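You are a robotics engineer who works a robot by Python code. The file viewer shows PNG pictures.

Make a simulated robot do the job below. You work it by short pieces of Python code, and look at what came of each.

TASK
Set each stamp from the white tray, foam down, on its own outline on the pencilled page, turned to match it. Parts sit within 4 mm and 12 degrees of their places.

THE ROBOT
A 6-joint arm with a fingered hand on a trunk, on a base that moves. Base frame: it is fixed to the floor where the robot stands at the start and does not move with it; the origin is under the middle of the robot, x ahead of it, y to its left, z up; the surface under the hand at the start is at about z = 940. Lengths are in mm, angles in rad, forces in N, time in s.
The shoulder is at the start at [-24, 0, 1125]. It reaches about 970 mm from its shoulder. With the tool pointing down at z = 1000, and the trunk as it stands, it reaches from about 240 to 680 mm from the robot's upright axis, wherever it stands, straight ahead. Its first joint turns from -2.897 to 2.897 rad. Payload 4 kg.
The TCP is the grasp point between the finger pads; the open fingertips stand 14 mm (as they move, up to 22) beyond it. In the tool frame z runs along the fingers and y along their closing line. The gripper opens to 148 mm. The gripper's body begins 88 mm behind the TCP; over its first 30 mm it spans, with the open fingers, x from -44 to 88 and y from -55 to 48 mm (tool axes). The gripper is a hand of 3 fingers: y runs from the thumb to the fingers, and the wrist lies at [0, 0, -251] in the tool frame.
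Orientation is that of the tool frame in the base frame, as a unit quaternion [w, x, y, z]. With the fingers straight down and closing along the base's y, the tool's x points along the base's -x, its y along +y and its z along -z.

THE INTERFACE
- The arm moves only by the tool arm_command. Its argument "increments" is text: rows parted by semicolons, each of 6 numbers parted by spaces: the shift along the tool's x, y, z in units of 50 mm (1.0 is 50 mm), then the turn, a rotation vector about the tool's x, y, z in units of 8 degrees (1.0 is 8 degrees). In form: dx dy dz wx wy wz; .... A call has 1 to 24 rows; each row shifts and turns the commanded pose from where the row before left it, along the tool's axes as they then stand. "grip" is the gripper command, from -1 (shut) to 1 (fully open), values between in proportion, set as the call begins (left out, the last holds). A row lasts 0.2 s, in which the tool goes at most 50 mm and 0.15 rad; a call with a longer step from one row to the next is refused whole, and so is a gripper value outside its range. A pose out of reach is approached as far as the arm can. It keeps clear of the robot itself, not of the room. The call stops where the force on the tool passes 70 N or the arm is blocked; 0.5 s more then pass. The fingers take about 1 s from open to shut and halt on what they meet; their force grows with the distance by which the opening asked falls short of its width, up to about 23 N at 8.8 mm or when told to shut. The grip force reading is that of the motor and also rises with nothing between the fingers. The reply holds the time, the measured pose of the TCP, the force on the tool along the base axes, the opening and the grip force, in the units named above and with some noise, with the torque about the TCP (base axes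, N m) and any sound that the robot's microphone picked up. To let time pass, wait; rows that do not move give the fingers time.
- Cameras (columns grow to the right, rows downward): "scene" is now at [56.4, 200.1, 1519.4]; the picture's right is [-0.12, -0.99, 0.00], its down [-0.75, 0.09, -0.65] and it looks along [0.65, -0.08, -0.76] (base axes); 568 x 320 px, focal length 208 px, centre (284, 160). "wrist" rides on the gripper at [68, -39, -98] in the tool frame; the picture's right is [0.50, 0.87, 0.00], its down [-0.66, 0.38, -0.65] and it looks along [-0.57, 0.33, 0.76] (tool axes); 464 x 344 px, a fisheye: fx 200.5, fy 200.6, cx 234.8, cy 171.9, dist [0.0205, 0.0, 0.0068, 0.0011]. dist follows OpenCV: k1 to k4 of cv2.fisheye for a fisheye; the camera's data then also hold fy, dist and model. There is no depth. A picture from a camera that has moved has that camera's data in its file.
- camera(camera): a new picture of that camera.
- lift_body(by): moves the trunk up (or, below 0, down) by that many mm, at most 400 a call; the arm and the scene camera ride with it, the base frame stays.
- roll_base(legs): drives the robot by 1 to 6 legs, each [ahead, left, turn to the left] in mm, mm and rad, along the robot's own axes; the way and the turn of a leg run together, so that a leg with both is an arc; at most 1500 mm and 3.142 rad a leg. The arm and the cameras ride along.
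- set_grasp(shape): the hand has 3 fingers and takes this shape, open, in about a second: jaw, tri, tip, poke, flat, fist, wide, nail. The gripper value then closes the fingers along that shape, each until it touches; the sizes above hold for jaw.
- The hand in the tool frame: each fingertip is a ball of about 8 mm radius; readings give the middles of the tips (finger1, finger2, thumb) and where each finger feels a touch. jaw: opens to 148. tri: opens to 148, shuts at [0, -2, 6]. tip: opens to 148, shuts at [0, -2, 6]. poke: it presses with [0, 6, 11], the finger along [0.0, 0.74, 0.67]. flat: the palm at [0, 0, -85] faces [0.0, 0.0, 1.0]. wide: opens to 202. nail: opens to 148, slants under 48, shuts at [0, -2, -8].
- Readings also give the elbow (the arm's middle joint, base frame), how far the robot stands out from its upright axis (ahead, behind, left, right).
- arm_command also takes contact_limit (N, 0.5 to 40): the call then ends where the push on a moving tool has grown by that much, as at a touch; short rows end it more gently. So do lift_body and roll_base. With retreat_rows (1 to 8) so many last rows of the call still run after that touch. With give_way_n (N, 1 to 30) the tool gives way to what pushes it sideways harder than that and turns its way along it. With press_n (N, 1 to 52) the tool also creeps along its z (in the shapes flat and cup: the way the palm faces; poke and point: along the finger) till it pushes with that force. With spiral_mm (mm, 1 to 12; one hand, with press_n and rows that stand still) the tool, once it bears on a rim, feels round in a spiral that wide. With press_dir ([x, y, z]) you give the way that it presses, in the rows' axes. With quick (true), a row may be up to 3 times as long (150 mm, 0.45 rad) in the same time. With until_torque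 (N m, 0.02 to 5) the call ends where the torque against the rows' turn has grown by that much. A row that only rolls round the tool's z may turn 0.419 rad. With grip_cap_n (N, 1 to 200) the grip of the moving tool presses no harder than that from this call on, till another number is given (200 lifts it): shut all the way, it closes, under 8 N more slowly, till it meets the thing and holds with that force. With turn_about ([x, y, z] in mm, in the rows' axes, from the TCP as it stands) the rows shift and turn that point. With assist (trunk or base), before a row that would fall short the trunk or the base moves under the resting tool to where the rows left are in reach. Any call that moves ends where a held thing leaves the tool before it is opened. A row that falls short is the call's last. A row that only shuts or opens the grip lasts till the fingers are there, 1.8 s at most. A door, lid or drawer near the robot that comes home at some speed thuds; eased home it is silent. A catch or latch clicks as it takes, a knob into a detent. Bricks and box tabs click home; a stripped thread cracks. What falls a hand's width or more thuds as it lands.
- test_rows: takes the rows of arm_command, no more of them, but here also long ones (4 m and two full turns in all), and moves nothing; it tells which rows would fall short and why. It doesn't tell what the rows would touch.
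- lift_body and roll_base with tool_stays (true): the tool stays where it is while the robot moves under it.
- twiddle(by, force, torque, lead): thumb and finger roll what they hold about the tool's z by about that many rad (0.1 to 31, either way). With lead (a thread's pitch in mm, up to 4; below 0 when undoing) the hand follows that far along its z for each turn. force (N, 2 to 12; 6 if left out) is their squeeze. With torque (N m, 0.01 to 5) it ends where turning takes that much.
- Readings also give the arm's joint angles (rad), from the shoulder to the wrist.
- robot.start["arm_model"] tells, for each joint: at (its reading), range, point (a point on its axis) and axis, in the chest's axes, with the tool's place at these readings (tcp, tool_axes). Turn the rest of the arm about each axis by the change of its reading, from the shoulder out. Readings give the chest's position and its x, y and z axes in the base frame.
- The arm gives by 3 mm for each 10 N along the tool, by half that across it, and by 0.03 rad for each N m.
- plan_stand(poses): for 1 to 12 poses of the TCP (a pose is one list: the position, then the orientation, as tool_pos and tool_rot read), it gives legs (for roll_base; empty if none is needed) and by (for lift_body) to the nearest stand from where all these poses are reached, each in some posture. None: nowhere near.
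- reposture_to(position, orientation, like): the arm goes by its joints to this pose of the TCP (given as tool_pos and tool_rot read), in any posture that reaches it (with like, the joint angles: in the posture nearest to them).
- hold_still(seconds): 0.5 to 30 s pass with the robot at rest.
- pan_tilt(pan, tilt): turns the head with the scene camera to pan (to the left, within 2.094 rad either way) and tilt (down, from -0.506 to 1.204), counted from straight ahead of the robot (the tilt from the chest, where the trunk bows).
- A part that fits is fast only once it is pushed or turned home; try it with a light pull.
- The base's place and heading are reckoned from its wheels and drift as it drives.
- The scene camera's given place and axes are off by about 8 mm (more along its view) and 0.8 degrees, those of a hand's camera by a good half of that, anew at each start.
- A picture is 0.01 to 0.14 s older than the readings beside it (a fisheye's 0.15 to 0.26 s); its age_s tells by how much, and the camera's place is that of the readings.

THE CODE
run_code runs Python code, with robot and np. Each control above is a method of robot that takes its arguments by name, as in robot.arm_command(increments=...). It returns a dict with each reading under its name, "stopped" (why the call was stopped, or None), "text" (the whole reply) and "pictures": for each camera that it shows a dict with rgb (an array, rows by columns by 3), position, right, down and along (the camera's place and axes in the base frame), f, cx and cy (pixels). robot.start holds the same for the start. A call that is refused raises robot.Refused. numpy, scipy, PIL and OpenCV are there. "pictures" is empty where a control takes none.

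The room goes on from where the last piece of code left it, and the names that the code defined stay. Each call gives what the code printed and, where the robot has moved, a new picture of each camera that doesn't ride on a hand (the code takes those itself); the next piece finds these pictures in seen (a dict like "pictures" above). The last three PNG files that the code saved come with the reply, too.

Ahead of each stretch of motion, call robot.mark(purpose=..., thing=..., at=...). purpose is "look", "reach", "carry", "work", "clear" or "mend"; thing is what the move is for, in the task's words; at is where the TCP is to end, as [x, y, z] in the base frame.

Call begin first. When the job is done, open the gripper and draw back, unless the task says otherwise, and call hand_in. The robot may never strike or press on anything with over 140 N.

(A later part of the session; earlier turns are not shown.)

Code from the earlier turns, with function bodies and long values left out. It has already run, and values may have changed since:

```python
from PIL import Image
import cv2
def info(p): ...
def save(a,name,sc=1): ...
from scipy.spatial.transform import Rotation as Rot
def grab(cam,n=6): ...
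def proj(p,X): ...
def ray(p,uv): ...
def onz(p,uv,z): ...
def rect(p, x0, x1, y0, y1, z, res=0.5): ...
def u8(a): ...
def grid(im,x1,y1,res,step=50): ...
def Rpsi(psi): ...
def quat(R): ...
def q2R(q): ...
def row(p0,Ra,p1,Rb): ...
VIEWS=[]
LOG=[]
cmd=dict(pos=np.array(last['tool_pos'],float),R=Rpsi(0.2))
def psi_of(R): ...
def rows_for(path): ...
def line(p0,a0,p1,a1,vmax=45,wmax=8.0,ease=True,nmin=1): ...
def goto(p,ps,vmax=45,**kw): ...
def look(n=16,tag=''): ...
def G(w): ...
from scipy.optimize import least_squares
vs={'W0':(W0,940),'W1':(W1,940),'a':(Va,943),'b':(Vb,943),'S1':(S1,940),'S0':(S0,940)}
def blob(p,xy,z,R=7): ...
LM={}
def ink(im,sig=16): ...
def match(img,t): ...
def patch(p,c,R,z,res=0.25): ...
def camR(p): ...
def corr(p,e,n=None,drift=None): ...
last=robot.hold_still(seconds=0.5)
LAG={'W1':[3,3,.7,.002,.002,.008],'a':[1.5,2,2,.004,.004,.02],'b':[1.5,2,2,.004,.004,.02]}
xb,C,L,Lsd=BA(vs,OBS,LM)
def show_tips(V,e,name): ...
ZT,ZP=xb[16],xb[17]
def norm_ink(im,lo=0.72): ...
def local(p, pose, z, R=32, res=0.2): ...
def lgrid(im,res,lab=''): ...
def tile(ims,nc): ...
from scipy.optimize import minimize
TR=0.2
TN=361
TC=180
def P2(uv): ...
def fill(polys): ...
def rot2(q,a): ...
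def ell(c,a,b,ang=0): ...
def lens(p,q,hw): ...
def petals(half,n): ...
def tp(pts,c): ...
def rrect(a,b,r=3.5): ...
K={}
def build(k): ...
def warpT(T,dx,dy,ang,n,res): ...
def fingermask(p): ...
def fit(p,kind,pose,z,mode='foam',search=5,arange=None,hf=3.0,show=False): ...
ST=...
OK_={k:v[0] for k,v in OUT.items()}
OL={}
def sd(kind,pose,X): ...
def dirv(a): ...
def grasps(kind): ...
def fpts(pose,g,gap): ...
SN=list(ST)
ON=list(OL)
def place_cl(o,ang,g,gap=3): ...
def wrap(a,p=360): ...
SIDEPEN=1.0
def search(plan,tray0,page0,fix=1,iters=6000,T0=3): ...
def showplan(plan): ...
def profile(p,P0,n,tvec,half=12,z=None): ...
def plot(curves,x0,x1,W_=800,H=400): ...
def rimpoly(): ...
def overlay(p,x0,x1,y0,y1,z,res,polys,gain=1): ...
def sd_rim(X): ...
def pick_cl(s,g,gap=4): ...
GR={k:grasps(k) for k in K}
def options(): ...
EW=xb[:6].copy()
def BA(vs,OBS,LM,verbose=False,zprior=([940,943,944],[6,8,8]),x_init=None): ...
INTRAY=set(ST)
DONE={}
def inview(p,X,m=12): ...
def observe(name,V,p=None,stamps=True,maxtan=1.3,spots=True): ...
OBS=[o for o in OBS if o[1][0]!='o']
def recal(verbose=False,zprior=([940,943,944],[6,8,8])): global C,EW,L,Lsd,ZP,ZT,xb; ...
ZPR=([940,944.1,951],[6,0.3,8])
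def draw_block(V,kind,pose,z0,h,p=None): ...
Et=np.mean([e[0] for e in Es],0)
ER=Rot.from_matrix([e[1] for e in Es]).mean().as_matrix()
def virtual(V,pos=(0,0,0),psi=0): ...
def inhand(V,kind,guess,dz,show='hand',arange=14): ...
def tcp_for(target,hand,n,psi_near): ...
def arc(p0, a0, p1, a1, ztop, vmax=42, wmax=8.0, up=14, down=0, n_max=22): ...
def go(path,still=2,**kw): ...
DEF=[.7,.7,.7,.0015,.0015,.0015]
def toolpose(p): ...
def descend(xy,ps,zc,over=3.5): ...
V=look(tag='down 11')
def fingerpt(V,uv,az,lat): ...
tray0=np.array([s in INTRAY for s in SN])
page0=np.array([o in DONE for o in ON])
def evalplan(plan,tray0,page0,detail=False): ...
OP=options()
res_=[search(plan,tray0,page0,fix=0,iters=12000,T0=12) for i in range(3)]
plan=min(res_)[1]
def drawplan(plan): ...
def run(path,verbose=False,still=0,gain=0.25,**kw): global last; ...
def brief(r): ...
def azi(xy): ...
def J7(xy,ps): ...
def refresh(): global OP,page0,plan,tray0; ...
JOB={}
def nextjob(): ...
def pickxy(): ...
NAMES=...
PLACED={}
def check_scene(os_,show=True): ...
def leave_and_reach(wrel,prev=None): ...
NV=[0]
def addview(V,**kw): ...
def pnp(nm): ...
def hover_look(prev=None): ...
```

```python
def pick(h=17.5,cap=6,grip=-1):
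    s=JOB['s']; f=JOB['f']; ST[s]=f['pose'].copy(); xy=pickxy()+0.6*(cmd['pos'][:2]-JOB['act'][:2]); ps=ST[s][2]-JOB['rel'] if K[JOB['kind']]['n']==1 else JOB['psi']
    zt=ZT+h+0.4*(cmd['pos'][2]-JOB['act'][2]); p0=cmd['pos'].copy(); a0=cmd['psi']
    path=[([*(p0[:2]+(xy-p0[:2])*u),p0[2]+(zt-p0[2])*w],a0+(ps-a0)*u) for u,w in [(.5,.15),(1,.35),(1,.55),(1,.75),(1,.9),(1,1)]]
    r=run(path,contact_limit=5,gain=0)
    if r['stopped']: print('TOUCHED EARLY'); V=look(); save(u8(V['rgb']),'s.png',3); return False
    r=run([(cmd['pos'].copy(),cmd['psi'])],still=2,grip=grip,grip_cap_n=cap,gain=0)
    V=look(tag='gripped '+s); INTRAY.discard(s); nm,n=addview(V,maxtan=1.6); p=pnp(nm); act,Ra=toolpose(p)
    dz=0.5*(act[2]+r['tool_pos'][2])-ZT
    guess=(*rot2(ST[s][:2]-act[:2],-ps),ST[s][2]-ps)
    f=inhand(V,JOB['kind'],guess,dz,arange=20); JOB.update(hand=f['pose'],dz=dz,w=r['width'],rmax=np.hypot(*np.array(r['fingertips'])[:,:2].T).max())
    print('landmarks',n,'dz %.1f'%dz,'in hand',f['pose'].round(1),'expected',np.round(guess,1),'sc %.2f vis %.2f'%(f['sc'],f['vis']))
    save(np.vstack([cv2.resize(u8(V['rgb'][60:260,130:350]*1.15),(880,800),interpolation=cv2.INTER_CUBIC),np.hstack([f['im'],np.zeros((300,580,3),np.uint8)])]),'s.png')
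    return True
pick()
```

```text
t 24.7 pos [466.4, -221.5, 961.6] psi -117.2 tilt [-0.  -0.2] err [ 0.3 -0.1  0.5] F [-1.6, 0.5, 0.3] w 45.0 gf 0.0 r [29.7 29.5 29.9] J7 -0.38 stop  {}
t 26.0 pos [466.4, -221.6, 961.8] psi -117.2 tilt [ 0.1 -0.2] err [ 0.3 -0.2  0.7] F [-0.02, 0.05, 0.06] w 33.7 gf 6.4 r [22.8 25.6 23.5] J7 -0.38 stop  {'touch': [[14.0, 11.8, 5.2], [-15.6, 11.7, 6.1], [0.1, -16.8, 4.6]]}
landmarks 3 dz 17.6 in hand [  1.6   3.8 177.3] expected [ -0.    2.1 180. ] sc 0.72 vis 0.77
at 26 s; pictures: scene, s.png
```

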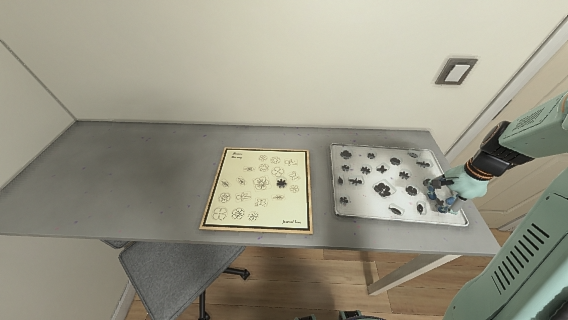

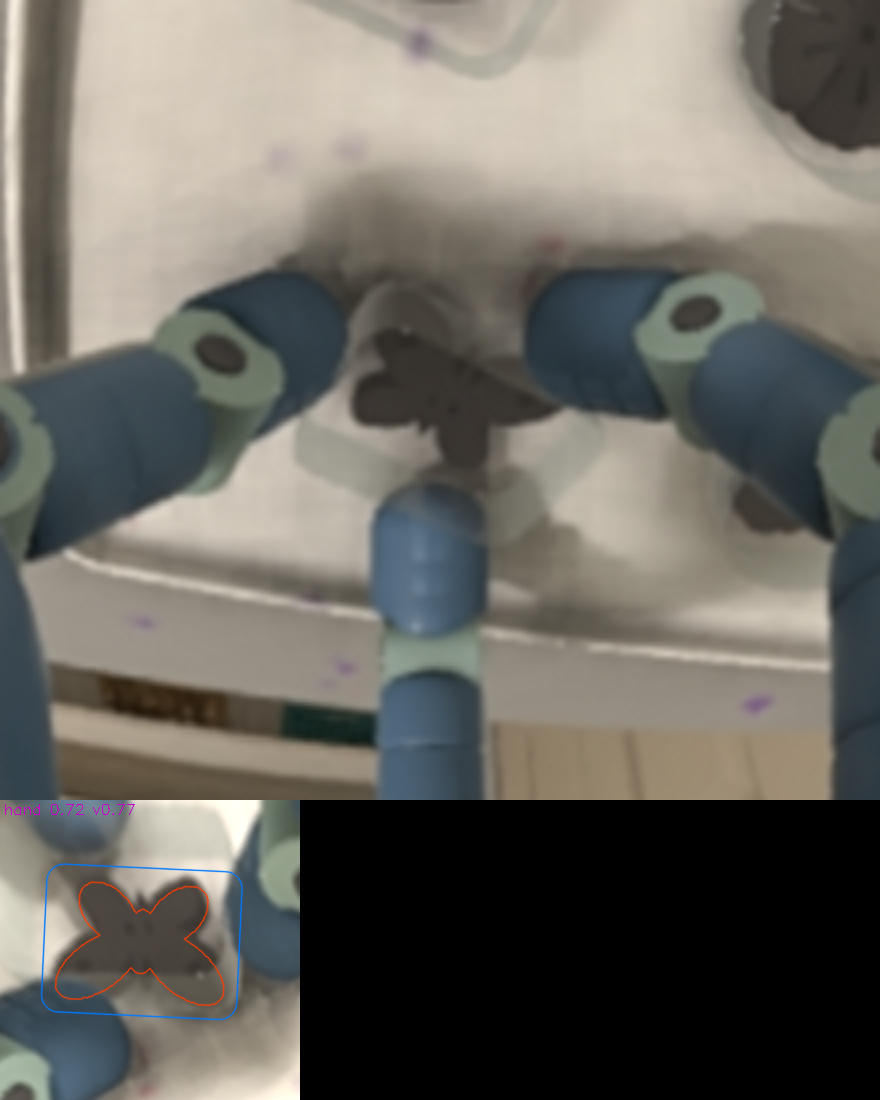

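```python
def ink_mask(kind,o,v):
    p=C[v]; im=local(p,OL[o],ZP,TN*TR/2,TR); g=np.log(im.mean(2)+1); h=cv2.GaussianBlur(cv2.dilate(g,np.ones((13,13))),(0,0),6)-g
    inside=cv2.erode(fill([K[kind]['poly']]),np.ones((9,9)))>0.5
    m=((h>0.17)&inside).astype(np.uint8); m=cv2.morphologyEx(m,cv2.MORPH_CLOSE,np.ones((3,3),np.uint8))
    cs,_=cv2.findContours(m,cv2.RETR_EXTERNAL,cv2.CHAIN_APPROX_NONE); c=max(cs,key=cv2.contourArea); M=np.zeros_like(m); cv2.drawContours(M,[c],-1,1,-1)
    M=cv2.erode(M,cv2.getStructuringElement(cv2.MORPH_ELLIPSE,(5,5))); vis=u8(im*1.5)
    cs,_=cv2.findContours(M,cv2.RETR_EXTERNAL,cv2.CHAIN_APPROX_NONE); cv2.drawContours(vis,cs,-1,(255,0,0),1); cv2.polylines(vis,[P2(K[kind]['poly'])],True,(0,100,255),1,cv2.LINE_AA,4)
    return M.astype(np.float32),cv2.resize(vis,None,fx=1.4,fy=1.4),h*inside
NEW={k:ink_mask(k,o,v) for k,o,v in [('leaf',15,'g'),('fly',16,'g'),('sprig',14,'f')]}
save(np.hstack([v[1] for v in NEW.values()]),'w.png')
for k,(M,_,h) in NEW.items():
    K[k]['mask']=M; cs,_=cv2.findContours((M>0.5).astype(np.uint8),cv2.RETR_LIST,cv2.CHAIN_APPROX_NONE); K[k]['cont']=[np.stack([(TC-c[:,0,1])*TR,(TC-c[:,0,0])*TR],1) for c in cs]
def efit(p,kind,pose,z,hf=3.0,show=False,sig=1.8):
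    d=K[kind]; res=0.3; R=d['R']+7; im=local(p,(pose[0],pose[1],0),z+hf/2,R,res); n=im.shape[0]
    free=local({**p,'rgb':1-fingermask(p)},(pose[0],pose[1],0),z+hf/2,R,res)>0.9
    v=np.array([pose[0],pose[1],z])-p['position']; dist=np.linalg.norm(v); tn=v[:2]/-v[2]; px=dist/p['f']*np.sqrt(dist/-v[2])
    g=np.log(np.clip(im.mean(2),5,None)); T=cv2.GaussianBlur(d['mask'],(0,0),0.7); s_=0.7*px/res
    def grad(a): return np.stack([cv2.Sobel(a,cv2.CV_32F,1,0),cv2.Sobel(a,cv2.CV_32F,0,1)],-1)
    Go=grad(cv2.GaussianBlur(g,(0,0),0.8)); mag=np.linalg.norm(Go,axis=-1); Go=Go/(cv2.GaussianBlur(cv2.dilate(mag,np.ones((7,7))),(0,0),3)+0.12)[...,None]*free[...,None]
    def cost(x):
        m=np.max([warpT(T,x[0]+tn[0]*h,x[1]+tn[1]*h,x[2],n,res) for h in np.linspace(-hf/2,hf/2,5)],0); Gm=-grad(cv2.GaussianBlur(m,(0,0),s_))*free[...,None]
        return -(Gm*Go).sum()/(np.linalg.norm(Gm,axis=-1).sum()+1e-6)
    x0=np.array([0,0,pose[2]]); s=minimize(cost,x0,method='Nelder-Mead',options=dict(initial_simplex=x0+np.array([[0,0,0],[-.7,0,0],[0,-.7,0],[0,0,2]]),xatol=0.03,fatol=1e-5))
    W_=warpT(d['mask'],*s.x,n,res)>0.5
    out=dict(pose=np.array([pose[0]+s.x[0],pose[1]+s.x[1],s.x[2]]),sc=-s.fun,vis=(W_&free).sum()/W_.sum(),px=px)
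    if show:
        sc=300/n; v_=cv2.resize(u8(im*(200/np.percentile(im.mean(2),85))),(300,300),interpolation=cv2.INTER_CUBIC)
        for q,col in [(c,(255,60,0)) for c in d['cont']]+[(d['poly'],(0,120,255))]:
            w=rot2(q,s.x[2])+s.x[:2]; cv2.polylines(v_,[np.round(np.stack([149.5-w[:,1]/res*sc,149.5-w[:,0]/res*sc],1)*16).astype(np.int32)],True,col,1,cv2.LINE_AA,4)
        cv2.putText(v_,'%s %.2f v%.2f'%(show,out['sc'],out['vis']),(3,14),0,0.5,(200,0,200),1); out['im']=v_
    return out
byt={v['tag']:v for v in VIEWS}
for hf in (2,3,4,5):
    print('hf',hf)
    for nm,p,kd,ps,z in [('daisy c',C['c'],'daisy',(472,-19.5,-4),ZT),('daisy d',C['d'],'daisy',(472,-19.5,-4),ZT),('daisy e',C['e'],'daisy',(472,-19.5,-4),ZT),('daisy hand',virtual(byt['gripped daisyC']),'daisy',(0.5,0.3,46),-16.7),('daisy down',virtual(byt['down 11']),'daisy',(0.5,0.3,46),-16.4),('fly hover',JOB['p'],'fly',ST['flyB'],ZT),('fly hand',virtual(VIEWS[-1]),'fly',(1,3,179),-17.6)]:
        f=efit(p,kd,ps,z,hf); print('  ',nm,f['pose'].round(1),'%.3f'%f['sc'])
```

```text
code36:2: RuntimeWarning: invalid value encountered in log
  p=C[v]; im=local(p,OL[o],ZP,TN*TR/2,TR); g=np.log(im.mean(2)+1); h=cv2.GaussianBlur(cv2.dilate(g,np.ones((13,13))),(0,0),6)-g
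hf 2
   daisy c [472.  -19.8  -4. ] 0.578
   daisy d [472.6 -19.3  -3.8] 0.573
   daisy e [472.7 -19.4  -3.9] 0.564
   daisy hand [ 0.7  0.8 45.6] 0.500
   daisy down [ 2.   1.3 46.2] 0.261
   fly hover [ 466.5 -222.6   62.6] 0.305
   fly hand [  2.4   4.  178.7] 0.281
hf 3
   daisy c [471.9 -19.7  -3.9] 0.580
   daisy d [472.4 -19.2  -3.8] 0.568
   daisy e [472.4 -19.3  -3.8] 0.579
   daisy hand [ 0.4  0.5 45.8] 0.528
   daisy down [ 1.1  0.8 46.5] 0.301
   fly hover [ 466.5 -222.3   62.6] 0.296
   fly hand [  2.    3.7 178.8] 0.286
hf 4
   daisy c [471.8 -19.4  -3.8] 0.558
   daisy d [472.2 -19.1  -3.7] 0.537
   daisy e [472.1 -19.2  -3.7] 0.535
   daisy hand [ 0.1  0.2 45.8] 0.503
   daisy down [ 0.4  0.6 45.4] 0.346
   fly hover [ 466.5 -222.    62.3] 0.275
   fly hand [  1.4   3.4 179.1] 0.268
hf 5
   daisy c [471.8 -19.3  -3.9] 0.519
   daisy d [471.9 -19.   -3.8] 0.489
   daisy e [471.7 -19.1  -3.7] 0.454
   daisy hand [-0.3 -0.1 45.9] 0.444
   daisy down [-0.1  0.4 45. ] 0.374
   fly hover [ 466.5 -221.6   62.1] 0.244
   fly hand [  0.9   3.1 179.5] 0.230
at 26 s; pictures: w.png
```

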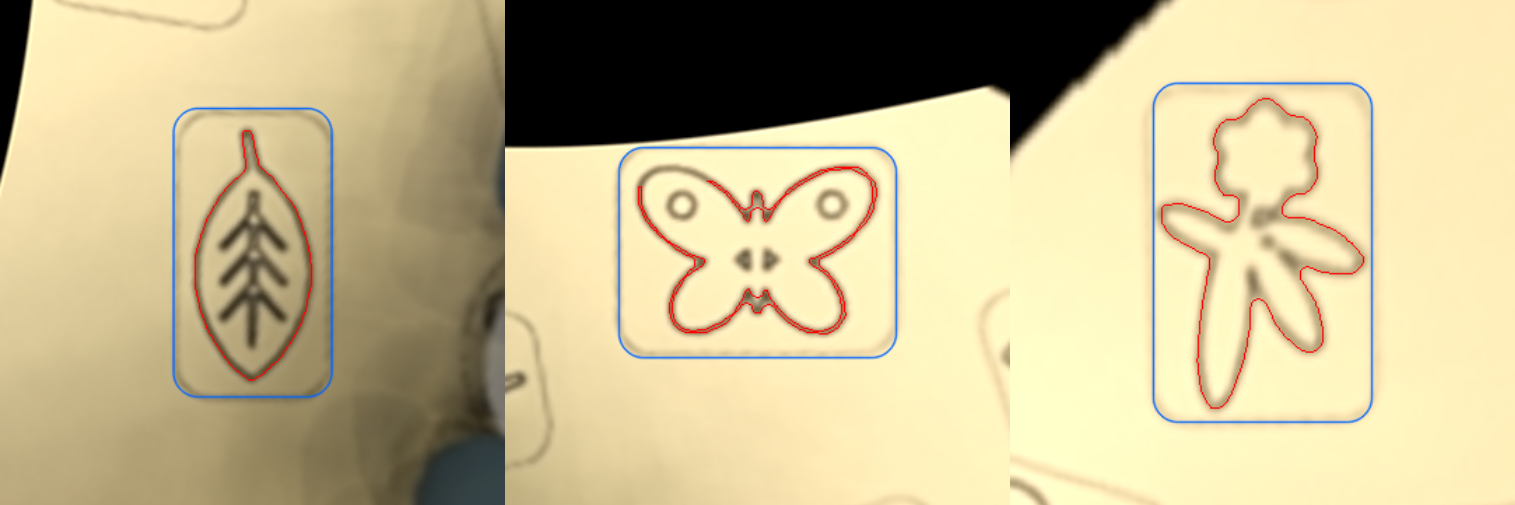

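```python
h=np.nan_to_num(NEW['fly'][2]); h=np.maximum(h,h[:,::-1]); m=cv2.morphologyEx((h>0.17).astype(np.uint8),cv2.MORPH_CLOSE,np.ones((3,3),np.uint8))
cs,_=cv2.findContours(m,cv2.RETR_EXTERNAL,cv2.CHAIN_APPROX_NONE); M=np.zeros_like(m); cv2.drawContours(M,[max(cs,key=cv2.contourArea)],-1,1,-1); M=cv2.erode(M,cv2.getStructuringElement(cv2.MORPH_ELLIPSE,(5,5)))
K['fly']['mask']=M.astype(np.float32); cs,_=cv2.findContours(M,cv2.RETR_LIST,cv2.CHAIN_APPROX_NONE); K['fly']['cont']=[np.stack([(TC-c[:,0,1])*TR,(TC-c[:,0,0])*TR],1) for c in cs]
print('area',M.sum()*TR*TR)
def inhand(V,kind,guess,dz,show='hand',arange=14):
    p=virtual(V); f=fit(p,kind,guess,-dz,search=4,arange=arange); return efit(p,kind,f['pose'],-dz,show=show)
f=inhand(VIEWS[-1],'fly',(1,3,179),17.6); print(f['pose'],f['sc']); JOB['hand']=f['pose']; im0=f['im']
def carry(hov=26):
    o=JOB['o']; kd=JOB['kind']; xy,ps=tcp_for(OL[o],JOB['hand'],K[kd]['n'],cmd['psi']+JOB['d'])
    robot.mark(purpose='carry',thing=NAMES[kd]+' stamp to its outline on the page',at=[float(xy[0]),float(xy[1]),float(ZP+JOB['dz'])])
    go(arc(cmd['pos'],cmd['psi'],[*xy,ZP+JOB['dz']+hov],ps,1015,up=21))
    over_look()
def over_look():
    o=JOB['o']; kd=JOB['kind']
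    V=look(tag='over %d'%o); nm,n=addview(V,maxtan=1.6); p=pnp(nm); act,Ra=toolpose(p)
    f=efit(virtual(V),kd,JOB['hand'],-JOB['dz'],show='hand'); g=fit(p,kd,OL[o],ZP,'ink',search=3,arange=10,show='%d'%o)
    print('landmarks',n,'vision tcp-cmd',(act-cmd['pos']).round(1),'psi %.1f'%wrap(psi_of(Ra)-cmd['psi']),'| hand',f['pose'].round(1),'change',(f['pose']-JOB['hand']).round(1),'sc %.2f'%f['sc'],'| outline',(g['pose']-OL[o]).round(1),'sc %.2f'%g['sc'])
    JOB.update(act=act,hand2=f['pose'],nm=nm)
    save(np.vstack([cv2.resize(u8(V['rgb']*1.2),(928,688),interpolation=cv2.INTER_CUBIC),np.hstack([f['im'],g['im'],np.zeros((300,328,3),np.uint8)])]),'s.png')
carry(); save(im0,'w.png')
```

```text
area 554.8000000000001
[  1.9109   3.5184 179.2395] 0.5675598382949829
t 30.0 pos [525.1, 320.9, 995.6] psi -10.7 tilt [-0.1  0. ] err [ 2.4 -0.1  1. ] F [0.39, 0.06, -0.5] w 33.6 gf 5.5 r [22.8 24.8 23.5] J7 -0.778 stop  {'touch': [[13.7, 12.0, 4.8], [-16.8, 12.4, 5.3], [-0.1, -15.5, 3.3]]}
landmarks 4 vision tcp-cmd [ 0.8 -0.9  0.2] psi -0.1 | hand [  2.3   4.5 179.1] change [ 0.4  1.  -0.2] sc 0.61 | outline [-0.4 -0.2 -0.3] sc 0.47
at 30 s; pictures: scene, s.png, w.png
```

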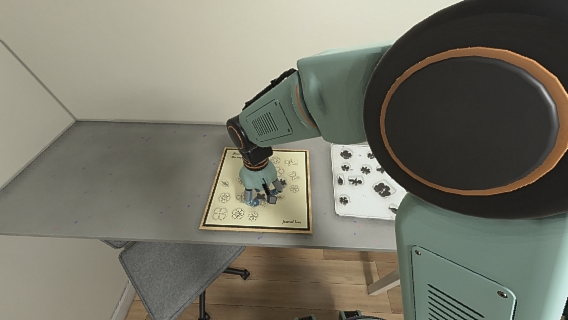

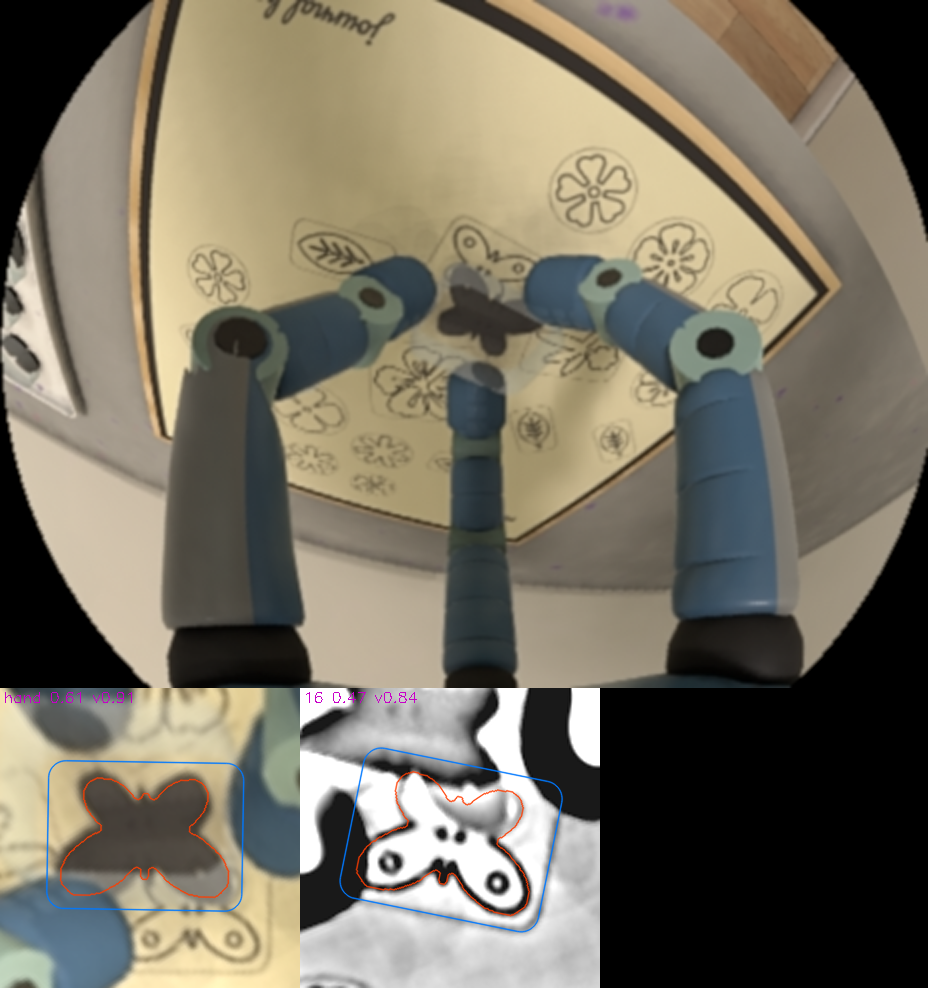

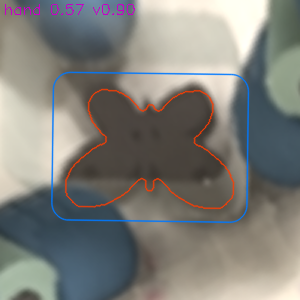

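```python
def setdown(bias=(0,0)):
    o=JOB['o']; kd=JOB['kind']; JOB['hand']=JOB['hand2']; tg=OL[o]+[*bias,0]; xy,ps=tcp_for(tg,JOB['hand'],K[kd]['n'],cmd['psi'])
    r=run(descend(xy+0.6*(cmd['pos'][:2]-JOB['act'][:2]),ps,ZP+JOB['dz'],over=4.5),contact_limit=2.0,gain=0)
    V=look(tag='down %d'%o); DONE[o]=JOB['s']; nm,n=addview(V,maxtan=1.8); p=pnp(nm); act,Ra=toolpose(p)
    f=efit(p,kd,tg,ZP,show='set %d'%o); pa=cmd['psi']+wrap(psi_of(Ra)-cmd['psi']); e2=np.array([*(act[:2]+rot2(JOB['hand'][:2],pa)-OL[o][:2]),wrap(pa+JOB['hand'][2]-OL[o][2],360/K[kd]['n'])])
    print('landmarks',n,'contact' if r['stopped'] else 'NO CONTACT','z-expected %.1f'%(act[2]-ZP-JOB['dz']),'| error by foam',(f['pose']-OL[o]).round(1),'sc %.2f'%f['sc'],'by tcp',e2.round(1))
    JOB.update(rmax=np.hypot(*np.array(r['fingertips'])[:,:2].T).max(),err=e2,contact=bool(r['stopped']))
    save(np.hstack([cv2.resize(u8(V['rgb'][80:230,160:320]*1.3),(640,600),interpolation=cv2.INTER_CUBIC),cv2.resize(f['im'],(600,600))]),'w.png')
setdown()
```

```text
t 32.4 pos [521.3, 320.2, 967.5] psi -10.2 tilt [-0.  -0.1] err [-0.3 -0.4  2.9] F [0.8, -0.3, 1.2] w 32.9 gf 6.7 r [23.6 25.1 22.5] J7 -0.778 stop stopped in row 9: the force on the tool  {'touch': [[14.4, 12.0, 6.3], [-16.3, 13.1, 5.8], [-0.1, -15.7, 4.6]]}
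landmarks 2 contact z-expected -1.6 | error by foam [-1.3  0.4  1.1] sc 0.57 by tcp [-0.2  0.6  0.1]
at 32 s; pictures: scene, w.png
```

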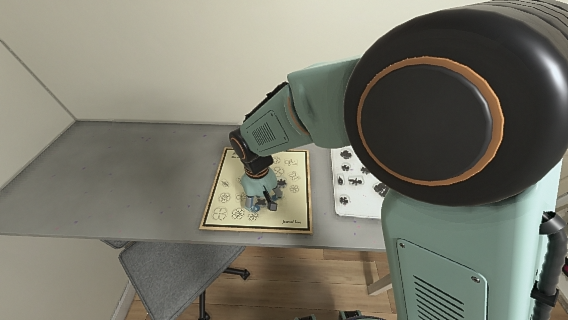

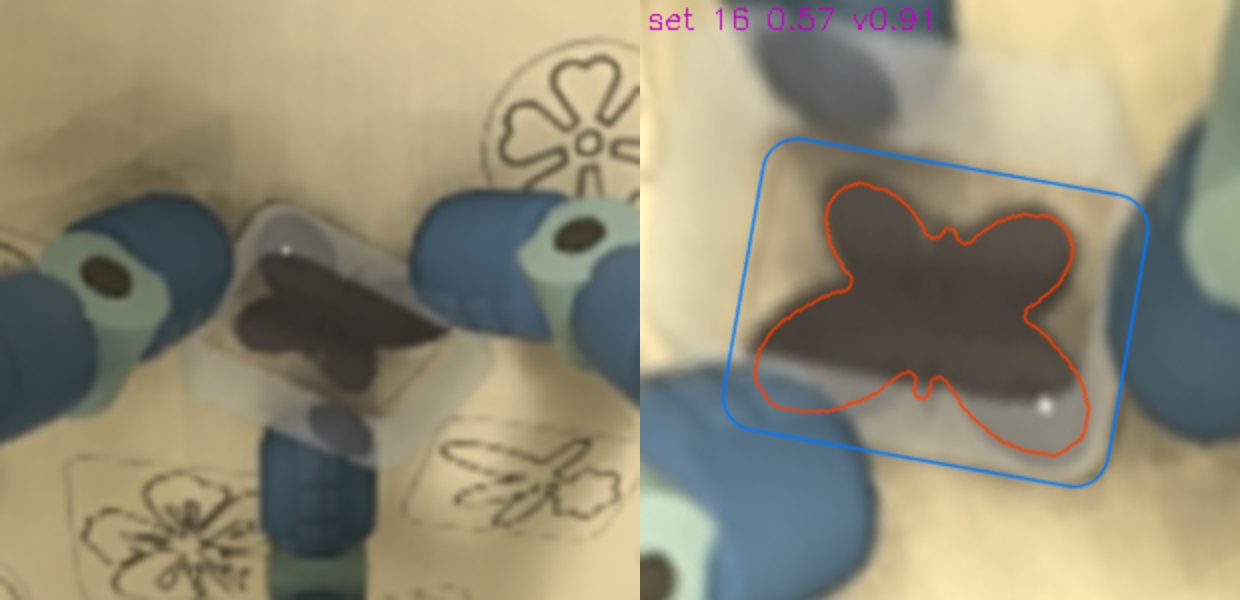

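```python
def leave(gap=3): leave_and_reach(2*(JOB['g']['r']-8+gap),JOB['o'])
recal(False,ZPR)
leave()
```

```text
cost 130 322
wrist [-2.4857 -4.2218 10.7121 -0.0028  0.0034 -0.0017] [0.5693 0.5968 0.4466 0.0012 0.0016 0.0017]
scene [-0.4604  1.3818 -0.0649 -0.0076 -0.0025 -0.0144]
z [939.7731 944.2117 950.9637] [0.4035 0.2976 0.5236]
NEXT smallA -> 1 o 18 psi 9 turn 8 clear 17.7 81.4
t 34.1 pos [521.0, 320.9, 991.0] psi -10.2 tilt [-0.  -0.1] err [-0.6  0.3 -0.5] F [0.7, -0.7, 0.2] w 43.5 gf 0.1 r [29.2 29.5 29. ] J7 -0.784 stop  {}
t 37.0 pos [679.8, -87.7, 993.9] psi 8.5 tilt [0.1 0. ] err [ 0.2 -0.6 -0.3] F [0.39, -0.04, 0.1] w 38.5 gf 0.1 r [28.5 27.  26.8] J7 -2.059 stop  {}
landmarks 9 vision tcp-cmd [ 0.4 -0.3  0.5] | stamp [679.7 -86.4  21. ] moved [0.1 0.7 0.5] sc 0.84 vis 1.00
scene check 16 fly [-1.6  0.3  1.8] sc 0.95 vis 1.00
at 37 s; pictures: scene, s.png
```

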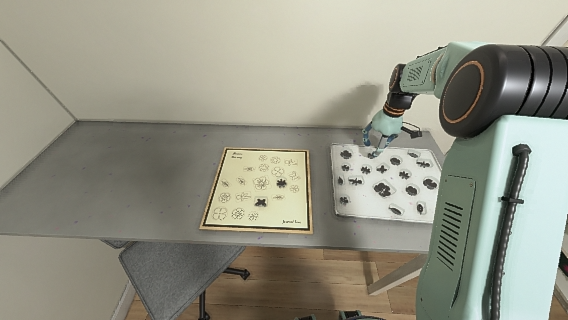

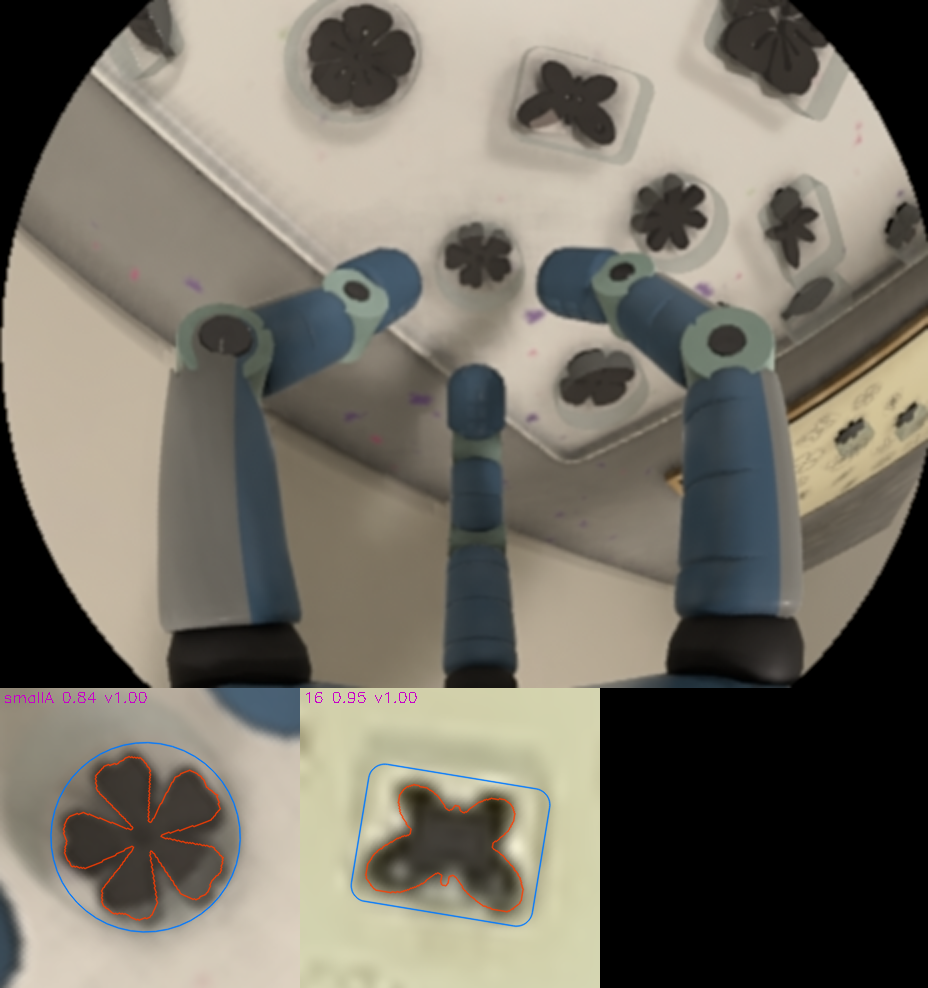

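```python
if pick():
    JOB['dz']-=0.7; JOB['hand']=efit(virtual(VIEWS[-1]),JOB['kind'],JOB['hand'],-JOB['dz'])['pose']
    Image.open('s.png').save('x.png'); carry()
```

```text
t 38.7 pos [680.0, -86.2, 961.6] psi 8.5 tilt [0.1 0. ] err [0.5 0.1 0.1] F [0.1, 0.0, 0.2] w 38.5 gf 0.1 r [28.5 27.  26.8] J7 -2.058 stop  {}
t 39.8 pos [679.9, -86.4, 961.8] psi 8.5 tilt [0.1 0. ] err [ 0.4 -0.1  0.3] F [-0.07, -0.01, 0.12] w 29.5 gf 5.6 r [22.2 20.4 21.6] J7 -2.058 stop  {'touch': [[14.2, 7.2, 5.9], [-12.7, 6.7, 6.6], [1.2, -16.8, 5.0]]}
landmarks 7 dz 17.4 in hand [ 0.7  0.2 12. ] expected [-0.4  0.8 12.5] sc 0.44 vis 0.95
t 43.2 pos [704.7, 310.9, 993.4] psi 16.4 tilt [-0.1 -0.4] err [ 0.5 -0.7 -0.2] F [-0.03, 0.02, -0.33] w 29.1 gf 6.0 r [22.2 20.1 23.1] J7 -1.459 stop  {'touch': [[14.1, 7.1, 6.4], [-12.9, 6.8, 6.0], [0.5, -16.6, 4.3]]}
landmarks 5 vision tcp-cmd [ 0.5 -1.4  0.1] psi 0.2 | hand [ 0.7 -0.  12.3] change [ 0.4 -0.   0.4] sc 0.40 | outline [-0.3  0.1  1.7] sc 0.48
at 43 s; pictures: scene, x.png, s.png
```

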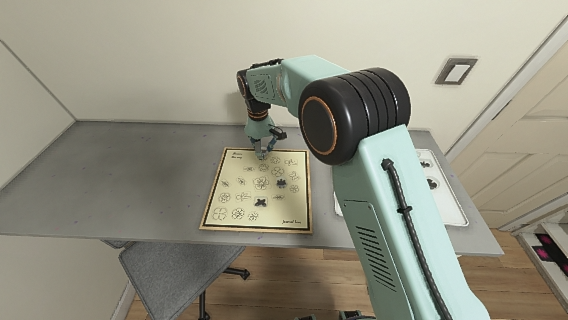

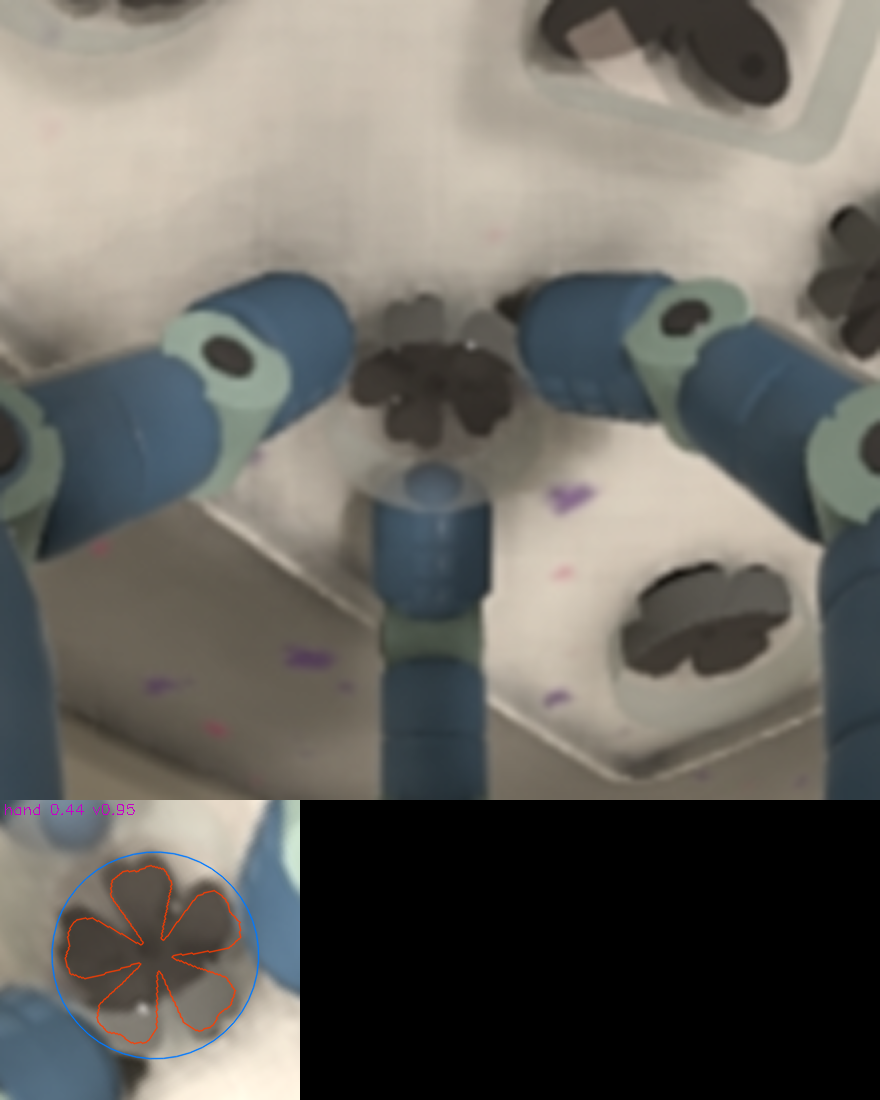

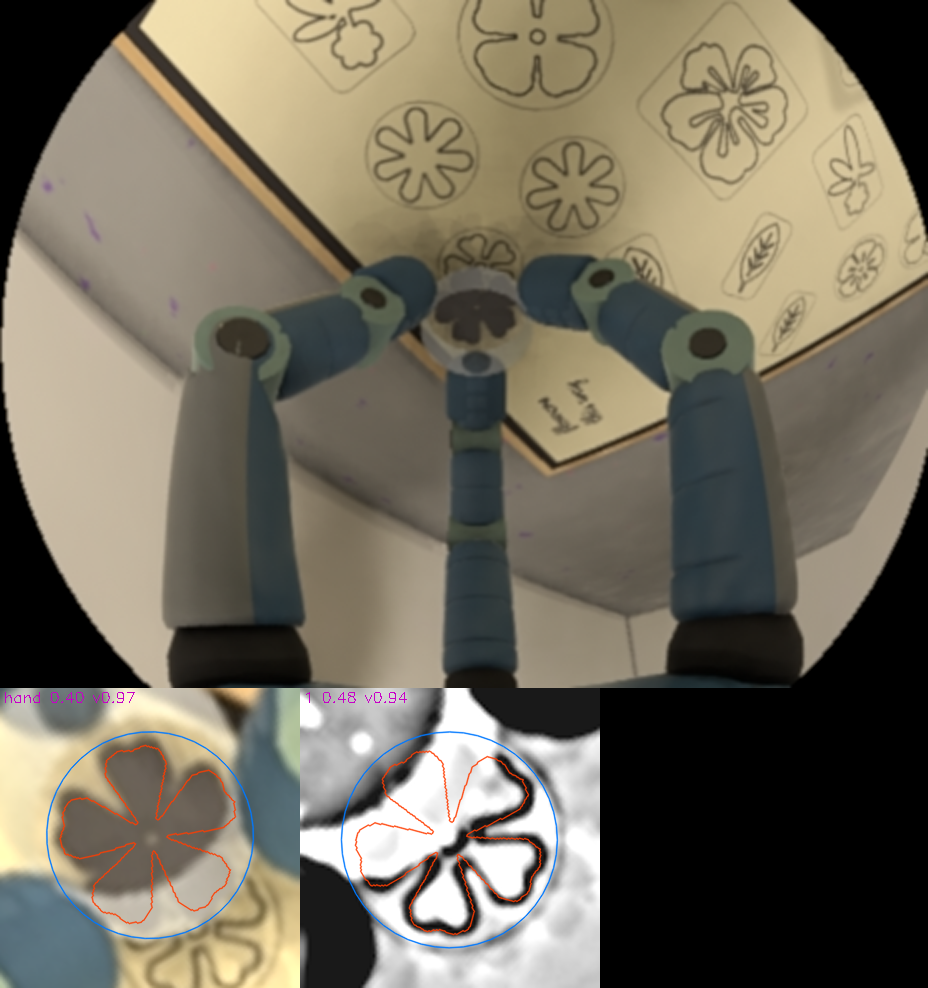

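```python
nmo=JOB['nm']; setdown()
recal(False,ZPR)
def ink_h(kind,o,v,n=1):
    p=C[v]; hs=[]
    for i in range(n):
        ps=OL[o]+[0,0,360/n*i]; im=local(p,ps,ZP,TN*TR/2,TR); g=np.log(np.clip(im.mean(2),3,None)); hs.append(cv2.GaussianBlur(cv2.dilate(g,np.ones((13,13))),(0,0),6)-g)
    return np.median(hs,0).astype(np.float32)*(cv2.erode(fill([K[kind]['poly']]),np.ones((7,7)))>0.5),hs[0]
v16=[k for k in vs if vs[k][0].get('tag')=='over 16'][0]
H={}; ims=[]
for kd,o,v,n in [('big',10,nmo,1),('small',19,v16,5),('rose',18,v16,5),('clover',6,nmo,4),('daisy',2,nmo,7)]:
    h,h0=ink_h(kd,o,v,n); H[kd]=h; m=cv2.morphologyEx((h>0.15).astype(np.uint8),cv2.MORPH_CLOSE,np.ones((3,3),np.uint8))
    cs,_=cv2.findContours(m,cv2.RETR_EXTERNAL,cv2.CHAIN_APPROX_NONE); M=np.zeros_like(m); cv2.drawContours(M,[max(cs,key=cv2.contourArea)],-1,1,-1); M=cv2.erode(M,cv2.getStructuringElement(cv2.MORPH_ELLIPSE,(5,5)))
    NEW[kd]=M; vis=u8(np.dstack([255-h0*400]*3)); cs,_=cv2.findContours(M,cv2.RETR_EXTERNAL,cv2.CHAIN_APPROX_NONE); cv2.drawContours(vis,cs,-1,(255,0,0),1); cv2.polylines(vis,[P2(K[kd]['poly'])],True,(0,100,255),1,cv2.LINE_AA,4); ims.append(vis)
vh=[k for k in vs if vs[k][0].get('tag')=='hover smallA'][0]; vf=[k for k in vs if vs[k][0].get('tag')=='hover flyB'][0]
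for v,s in [(vh,'roseA'),(vf,'roseB'),(vh,'bigA')]: ims.append(u8((local(C[v],ST[s],ZT+3,TN*TR/2,TR)-25)*4))
save(tile(ims,4),'x.png')
```

```text
t 45.5 pos [704.0, 312.6, 967.8] psi 16.0 tilt [-0.1 -0. ] err [0.5 0.3 4.2] F [-0.4, 0.1, 0.8] w 30.3 gf 6.1 r [22.  21.1 22.3] J7 -1.447 stop stopped in row 9: the force on the tool  {'touch': [[13.8, 6.9, 5.3], [-12.2, 7.3, 6.4], [1.0, -16.8, 5.1]]}
landmarks 3 contact z-expected -0.3 | error by foam [-0.3  0.6 -0.4] sc 0.28 by tcp [-0.6  0.2  0. ]
cost 162 370
wrist [-2.4449 -4.2117 10.5336 -0.003   0.0044 -0.0019] [0.3334 0.3911 0.3587 0.001  0.0011 0.0011]
scene [ 0.0148  1.7145 -0.6938 -0.0071 -0.0037 -0.0147]
z [939.7792 944.2094 951.1333] [0.3585 0.2976 0.4784]
at 45 s; pictures: scene, w.png, x.png
```

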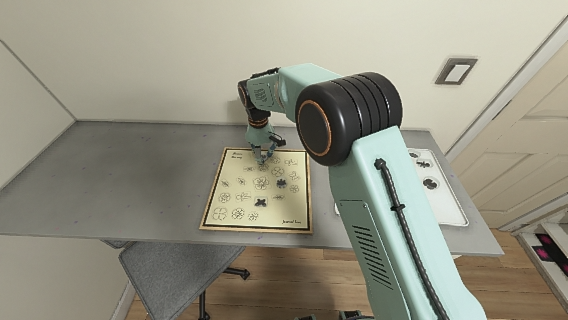

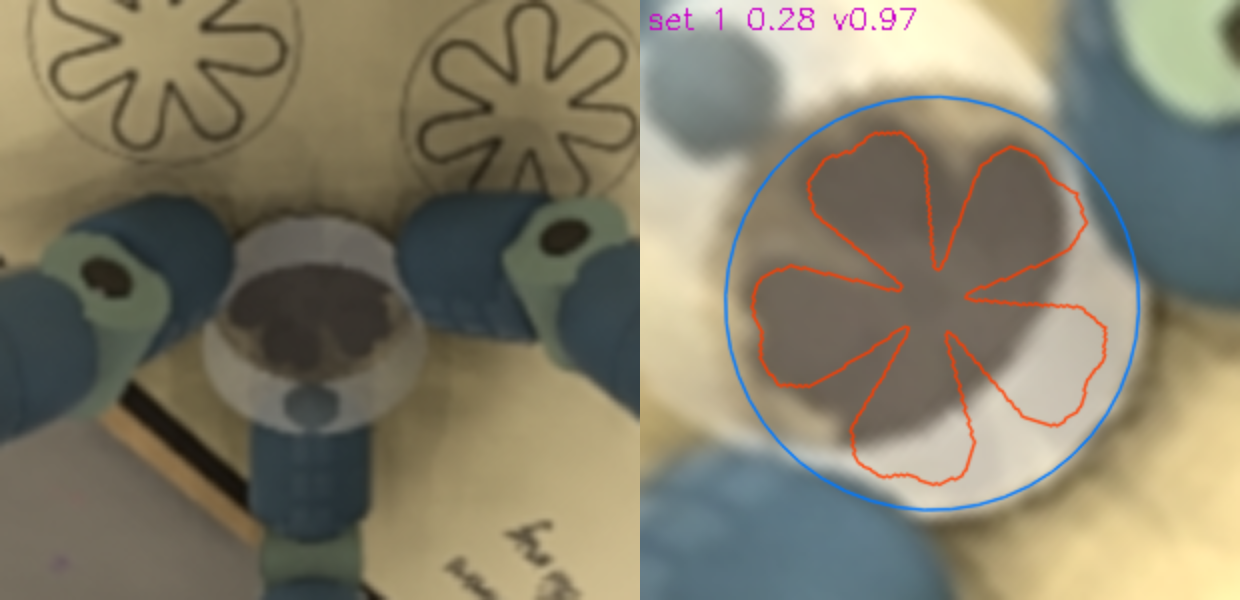

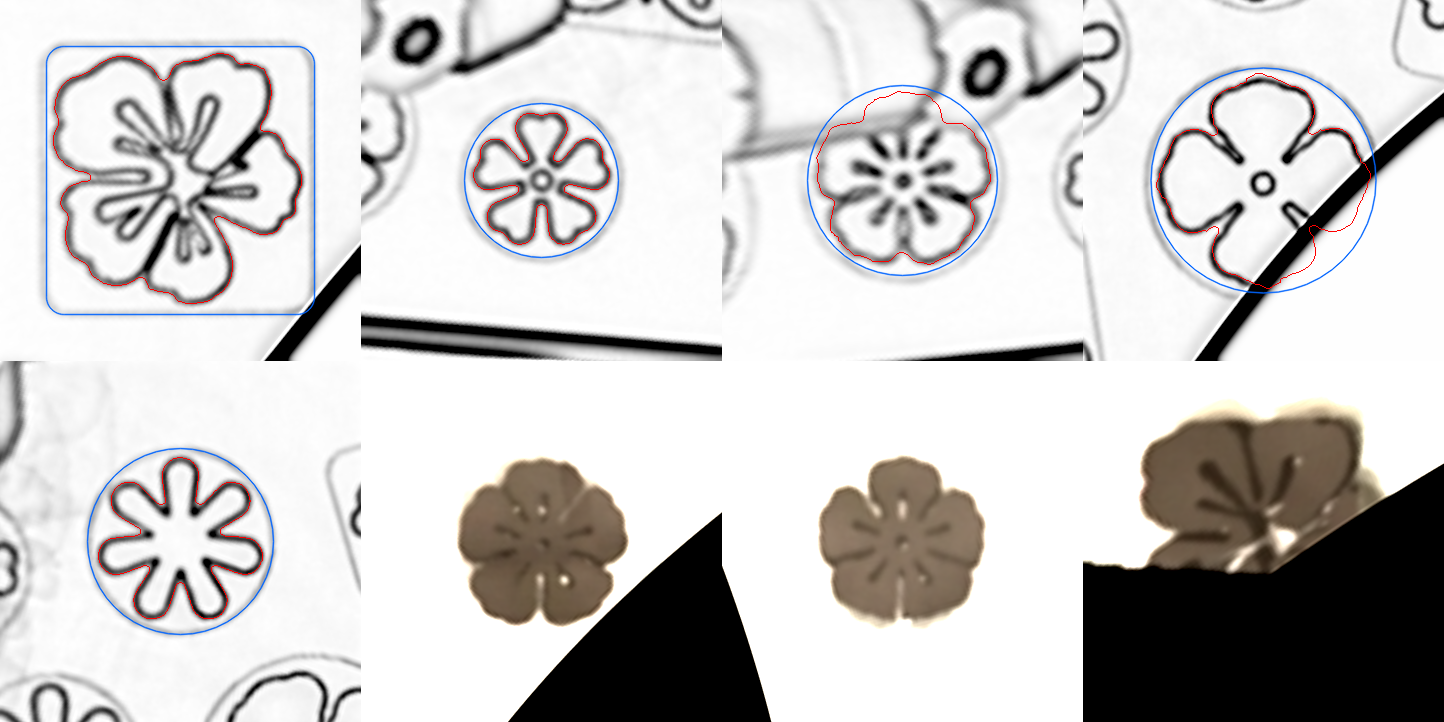

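```python
for kd in ['big','small','rose','clover','daisy']:
    M=NEW[kd].copy()
    if kd in('rose','clover'):
        n=K[kd]['n']; M=(np.mean([warpT(M.astype(np.float32),0,0,360/n*i,TN,TR) for i in range(n)],0)>0.5).astype(np.uint8)
        for i in range(n): cv2.polylines(M,[P2(rot2([(7,0),(20,0)],360/n*(i+.5)))],False,0,5 if kd=='rose' else 7,cv2.LINE_8,4)
    K[kd]['mask']=M.astype(np.float32); cs,_=cv2.findContours(M,cv2.RETR_LIST,cv2.CHAIN_APPROX_NONE); K[kd]['cont']=[np.stack([(TC-c[:,0,1])*TR,(TC-c[:,0,0])*TR],1) for c in cs]
    K[kd]['ink']=np.maximum(np.clip((np.nan_to_num(H[kd])-0.05)/0.4,0,1),K[kd]['ink']*(K[kd]['ink']<0.3)*(cv2.dilate(M,np.ones((9,9),np.uint8))==0)).astype(np.float32)
K['clover']['rad']=22.9; K['clover']['poly']=ell((0,0),22.9,22.9)
for g in GR['clover']: g['r']=30.9
def pick_carry(**kw):
    if pick(**kw):
        JOB['dz']-=0.7; JOB['hand']=efit(virtual(VIEWS[-1]),JOB['kind'],JOB['hand'],-JOB['dz'])['pose']
        Image.open('s.png').crop((0,150,880,1100)).resize((587,633)).save('x.png')
        if last['width']>15 and sum(t is not None for t in last.get('touch',[]))==3: carry()
        else: print('CHECK GRASP')
leave()
```

```text
NEXT daisyA -> 5 o 42 psi 34 turn 6 clear 8.6 10.7
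t 46.9 pos [702.9, 312.8, 991.5] psi 16.0 tilt [-0.1 -0. ] err [-0.6  0.5 -0.3] F [0.9, -0.6, 0.9] w 36.5 gf 0.0 r [25.6 25.8 27.3] J7 -1.447 stop  {}
t 49.6 pos [614.9, -40.6, 993.4] psi 34.0 tilt [ 0.1 -0.1] err [-1.6  1.  -0.8] F [0.24, -0.15, 0.15] w 44.7 gf 0.0 r [30.6 30.6 31.3] J7 -2.463 stop  {}
landmarks 7 vision tcp-cmd [-0.7  0.9 -1.1] | stamp [616.6 -41.5  22.9] moved [0.2 0.1 1. ] sc 0.83 vis 1.00
scene check 1 small [-0.6 -0.8 -0.8] sc 0.89 vis 1.00
at 50 s; pictures: scene, s.png
```

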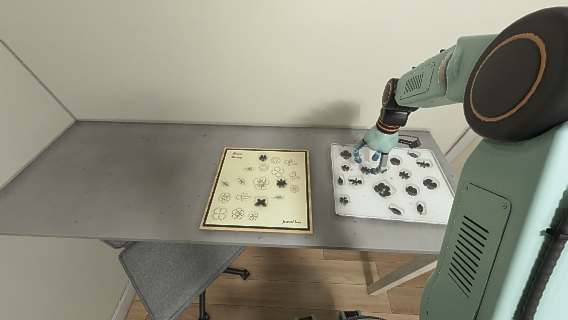

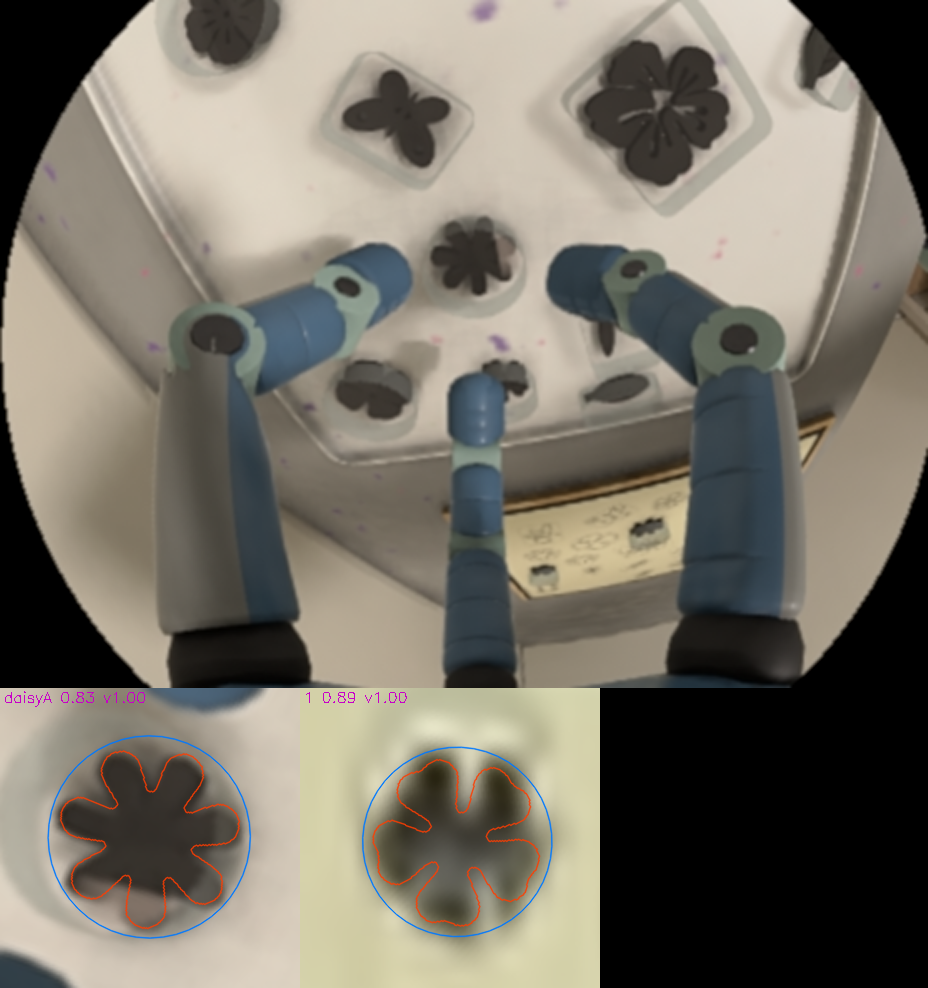

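```python
pick_carry()
```

```text
t 51.5 pos [616.9, -42.4, 961.6] psi 34.0 tilt [ 0.1 -0.1] err [-0.2 -0.4 -0.5] F [-0.2, 0.4, 0.7] w 44.7 gf 0.0 r [30.6 30.6 31.3] J7 -2.463 stop  {}
t 52.9 pos [616.9, -42.3, 961.6] psi 34.0 tilt [ 0.1 -0.1] err [-0.2 -0.3 -0.5] F [-0.11, 0.17, -0.07] w 33.0 gf 4.7 r [25.4 24.4 23.3] J7 -2.463 stop  {'touch': [[15.6, 10.5, 5.7], [-15.8, 10.7, 5.4], [1.1, -17.1, 5.8]]}
landmarks 2 dz 17.3 in hand [  1.3   2.1 -11.8] expected [  0.7   1.3 -11. ] sc 0.48 vis 0.95
t 55.8 pos [659.8, 309.1, 993.2] psi 38.9 tilt [-0.2 -0.1] err [-0.3  0.5 -0.6] F [0.14, 0.37, -0.38] w 33.0 gf 5.8 r [24.  24.1 23.3] J7 -1.819 stop  {'touch': [[16.0, 10.2, 5.1], [-15.9, 9.4, 6.0], [1.5, -17.0, 6.0]]}
landmarks 5 vision tcp-cmd [-0.9 -0.7  0.6] psi -0.2 | hand [  0.9   1.9 -12.1] change [ 0.   0.1 -0.4] sc 0.49 | outline [ 0.3 -0.  -0.6] sc 0.46
at 56 s; pictures: scene, x.png, s.png
```

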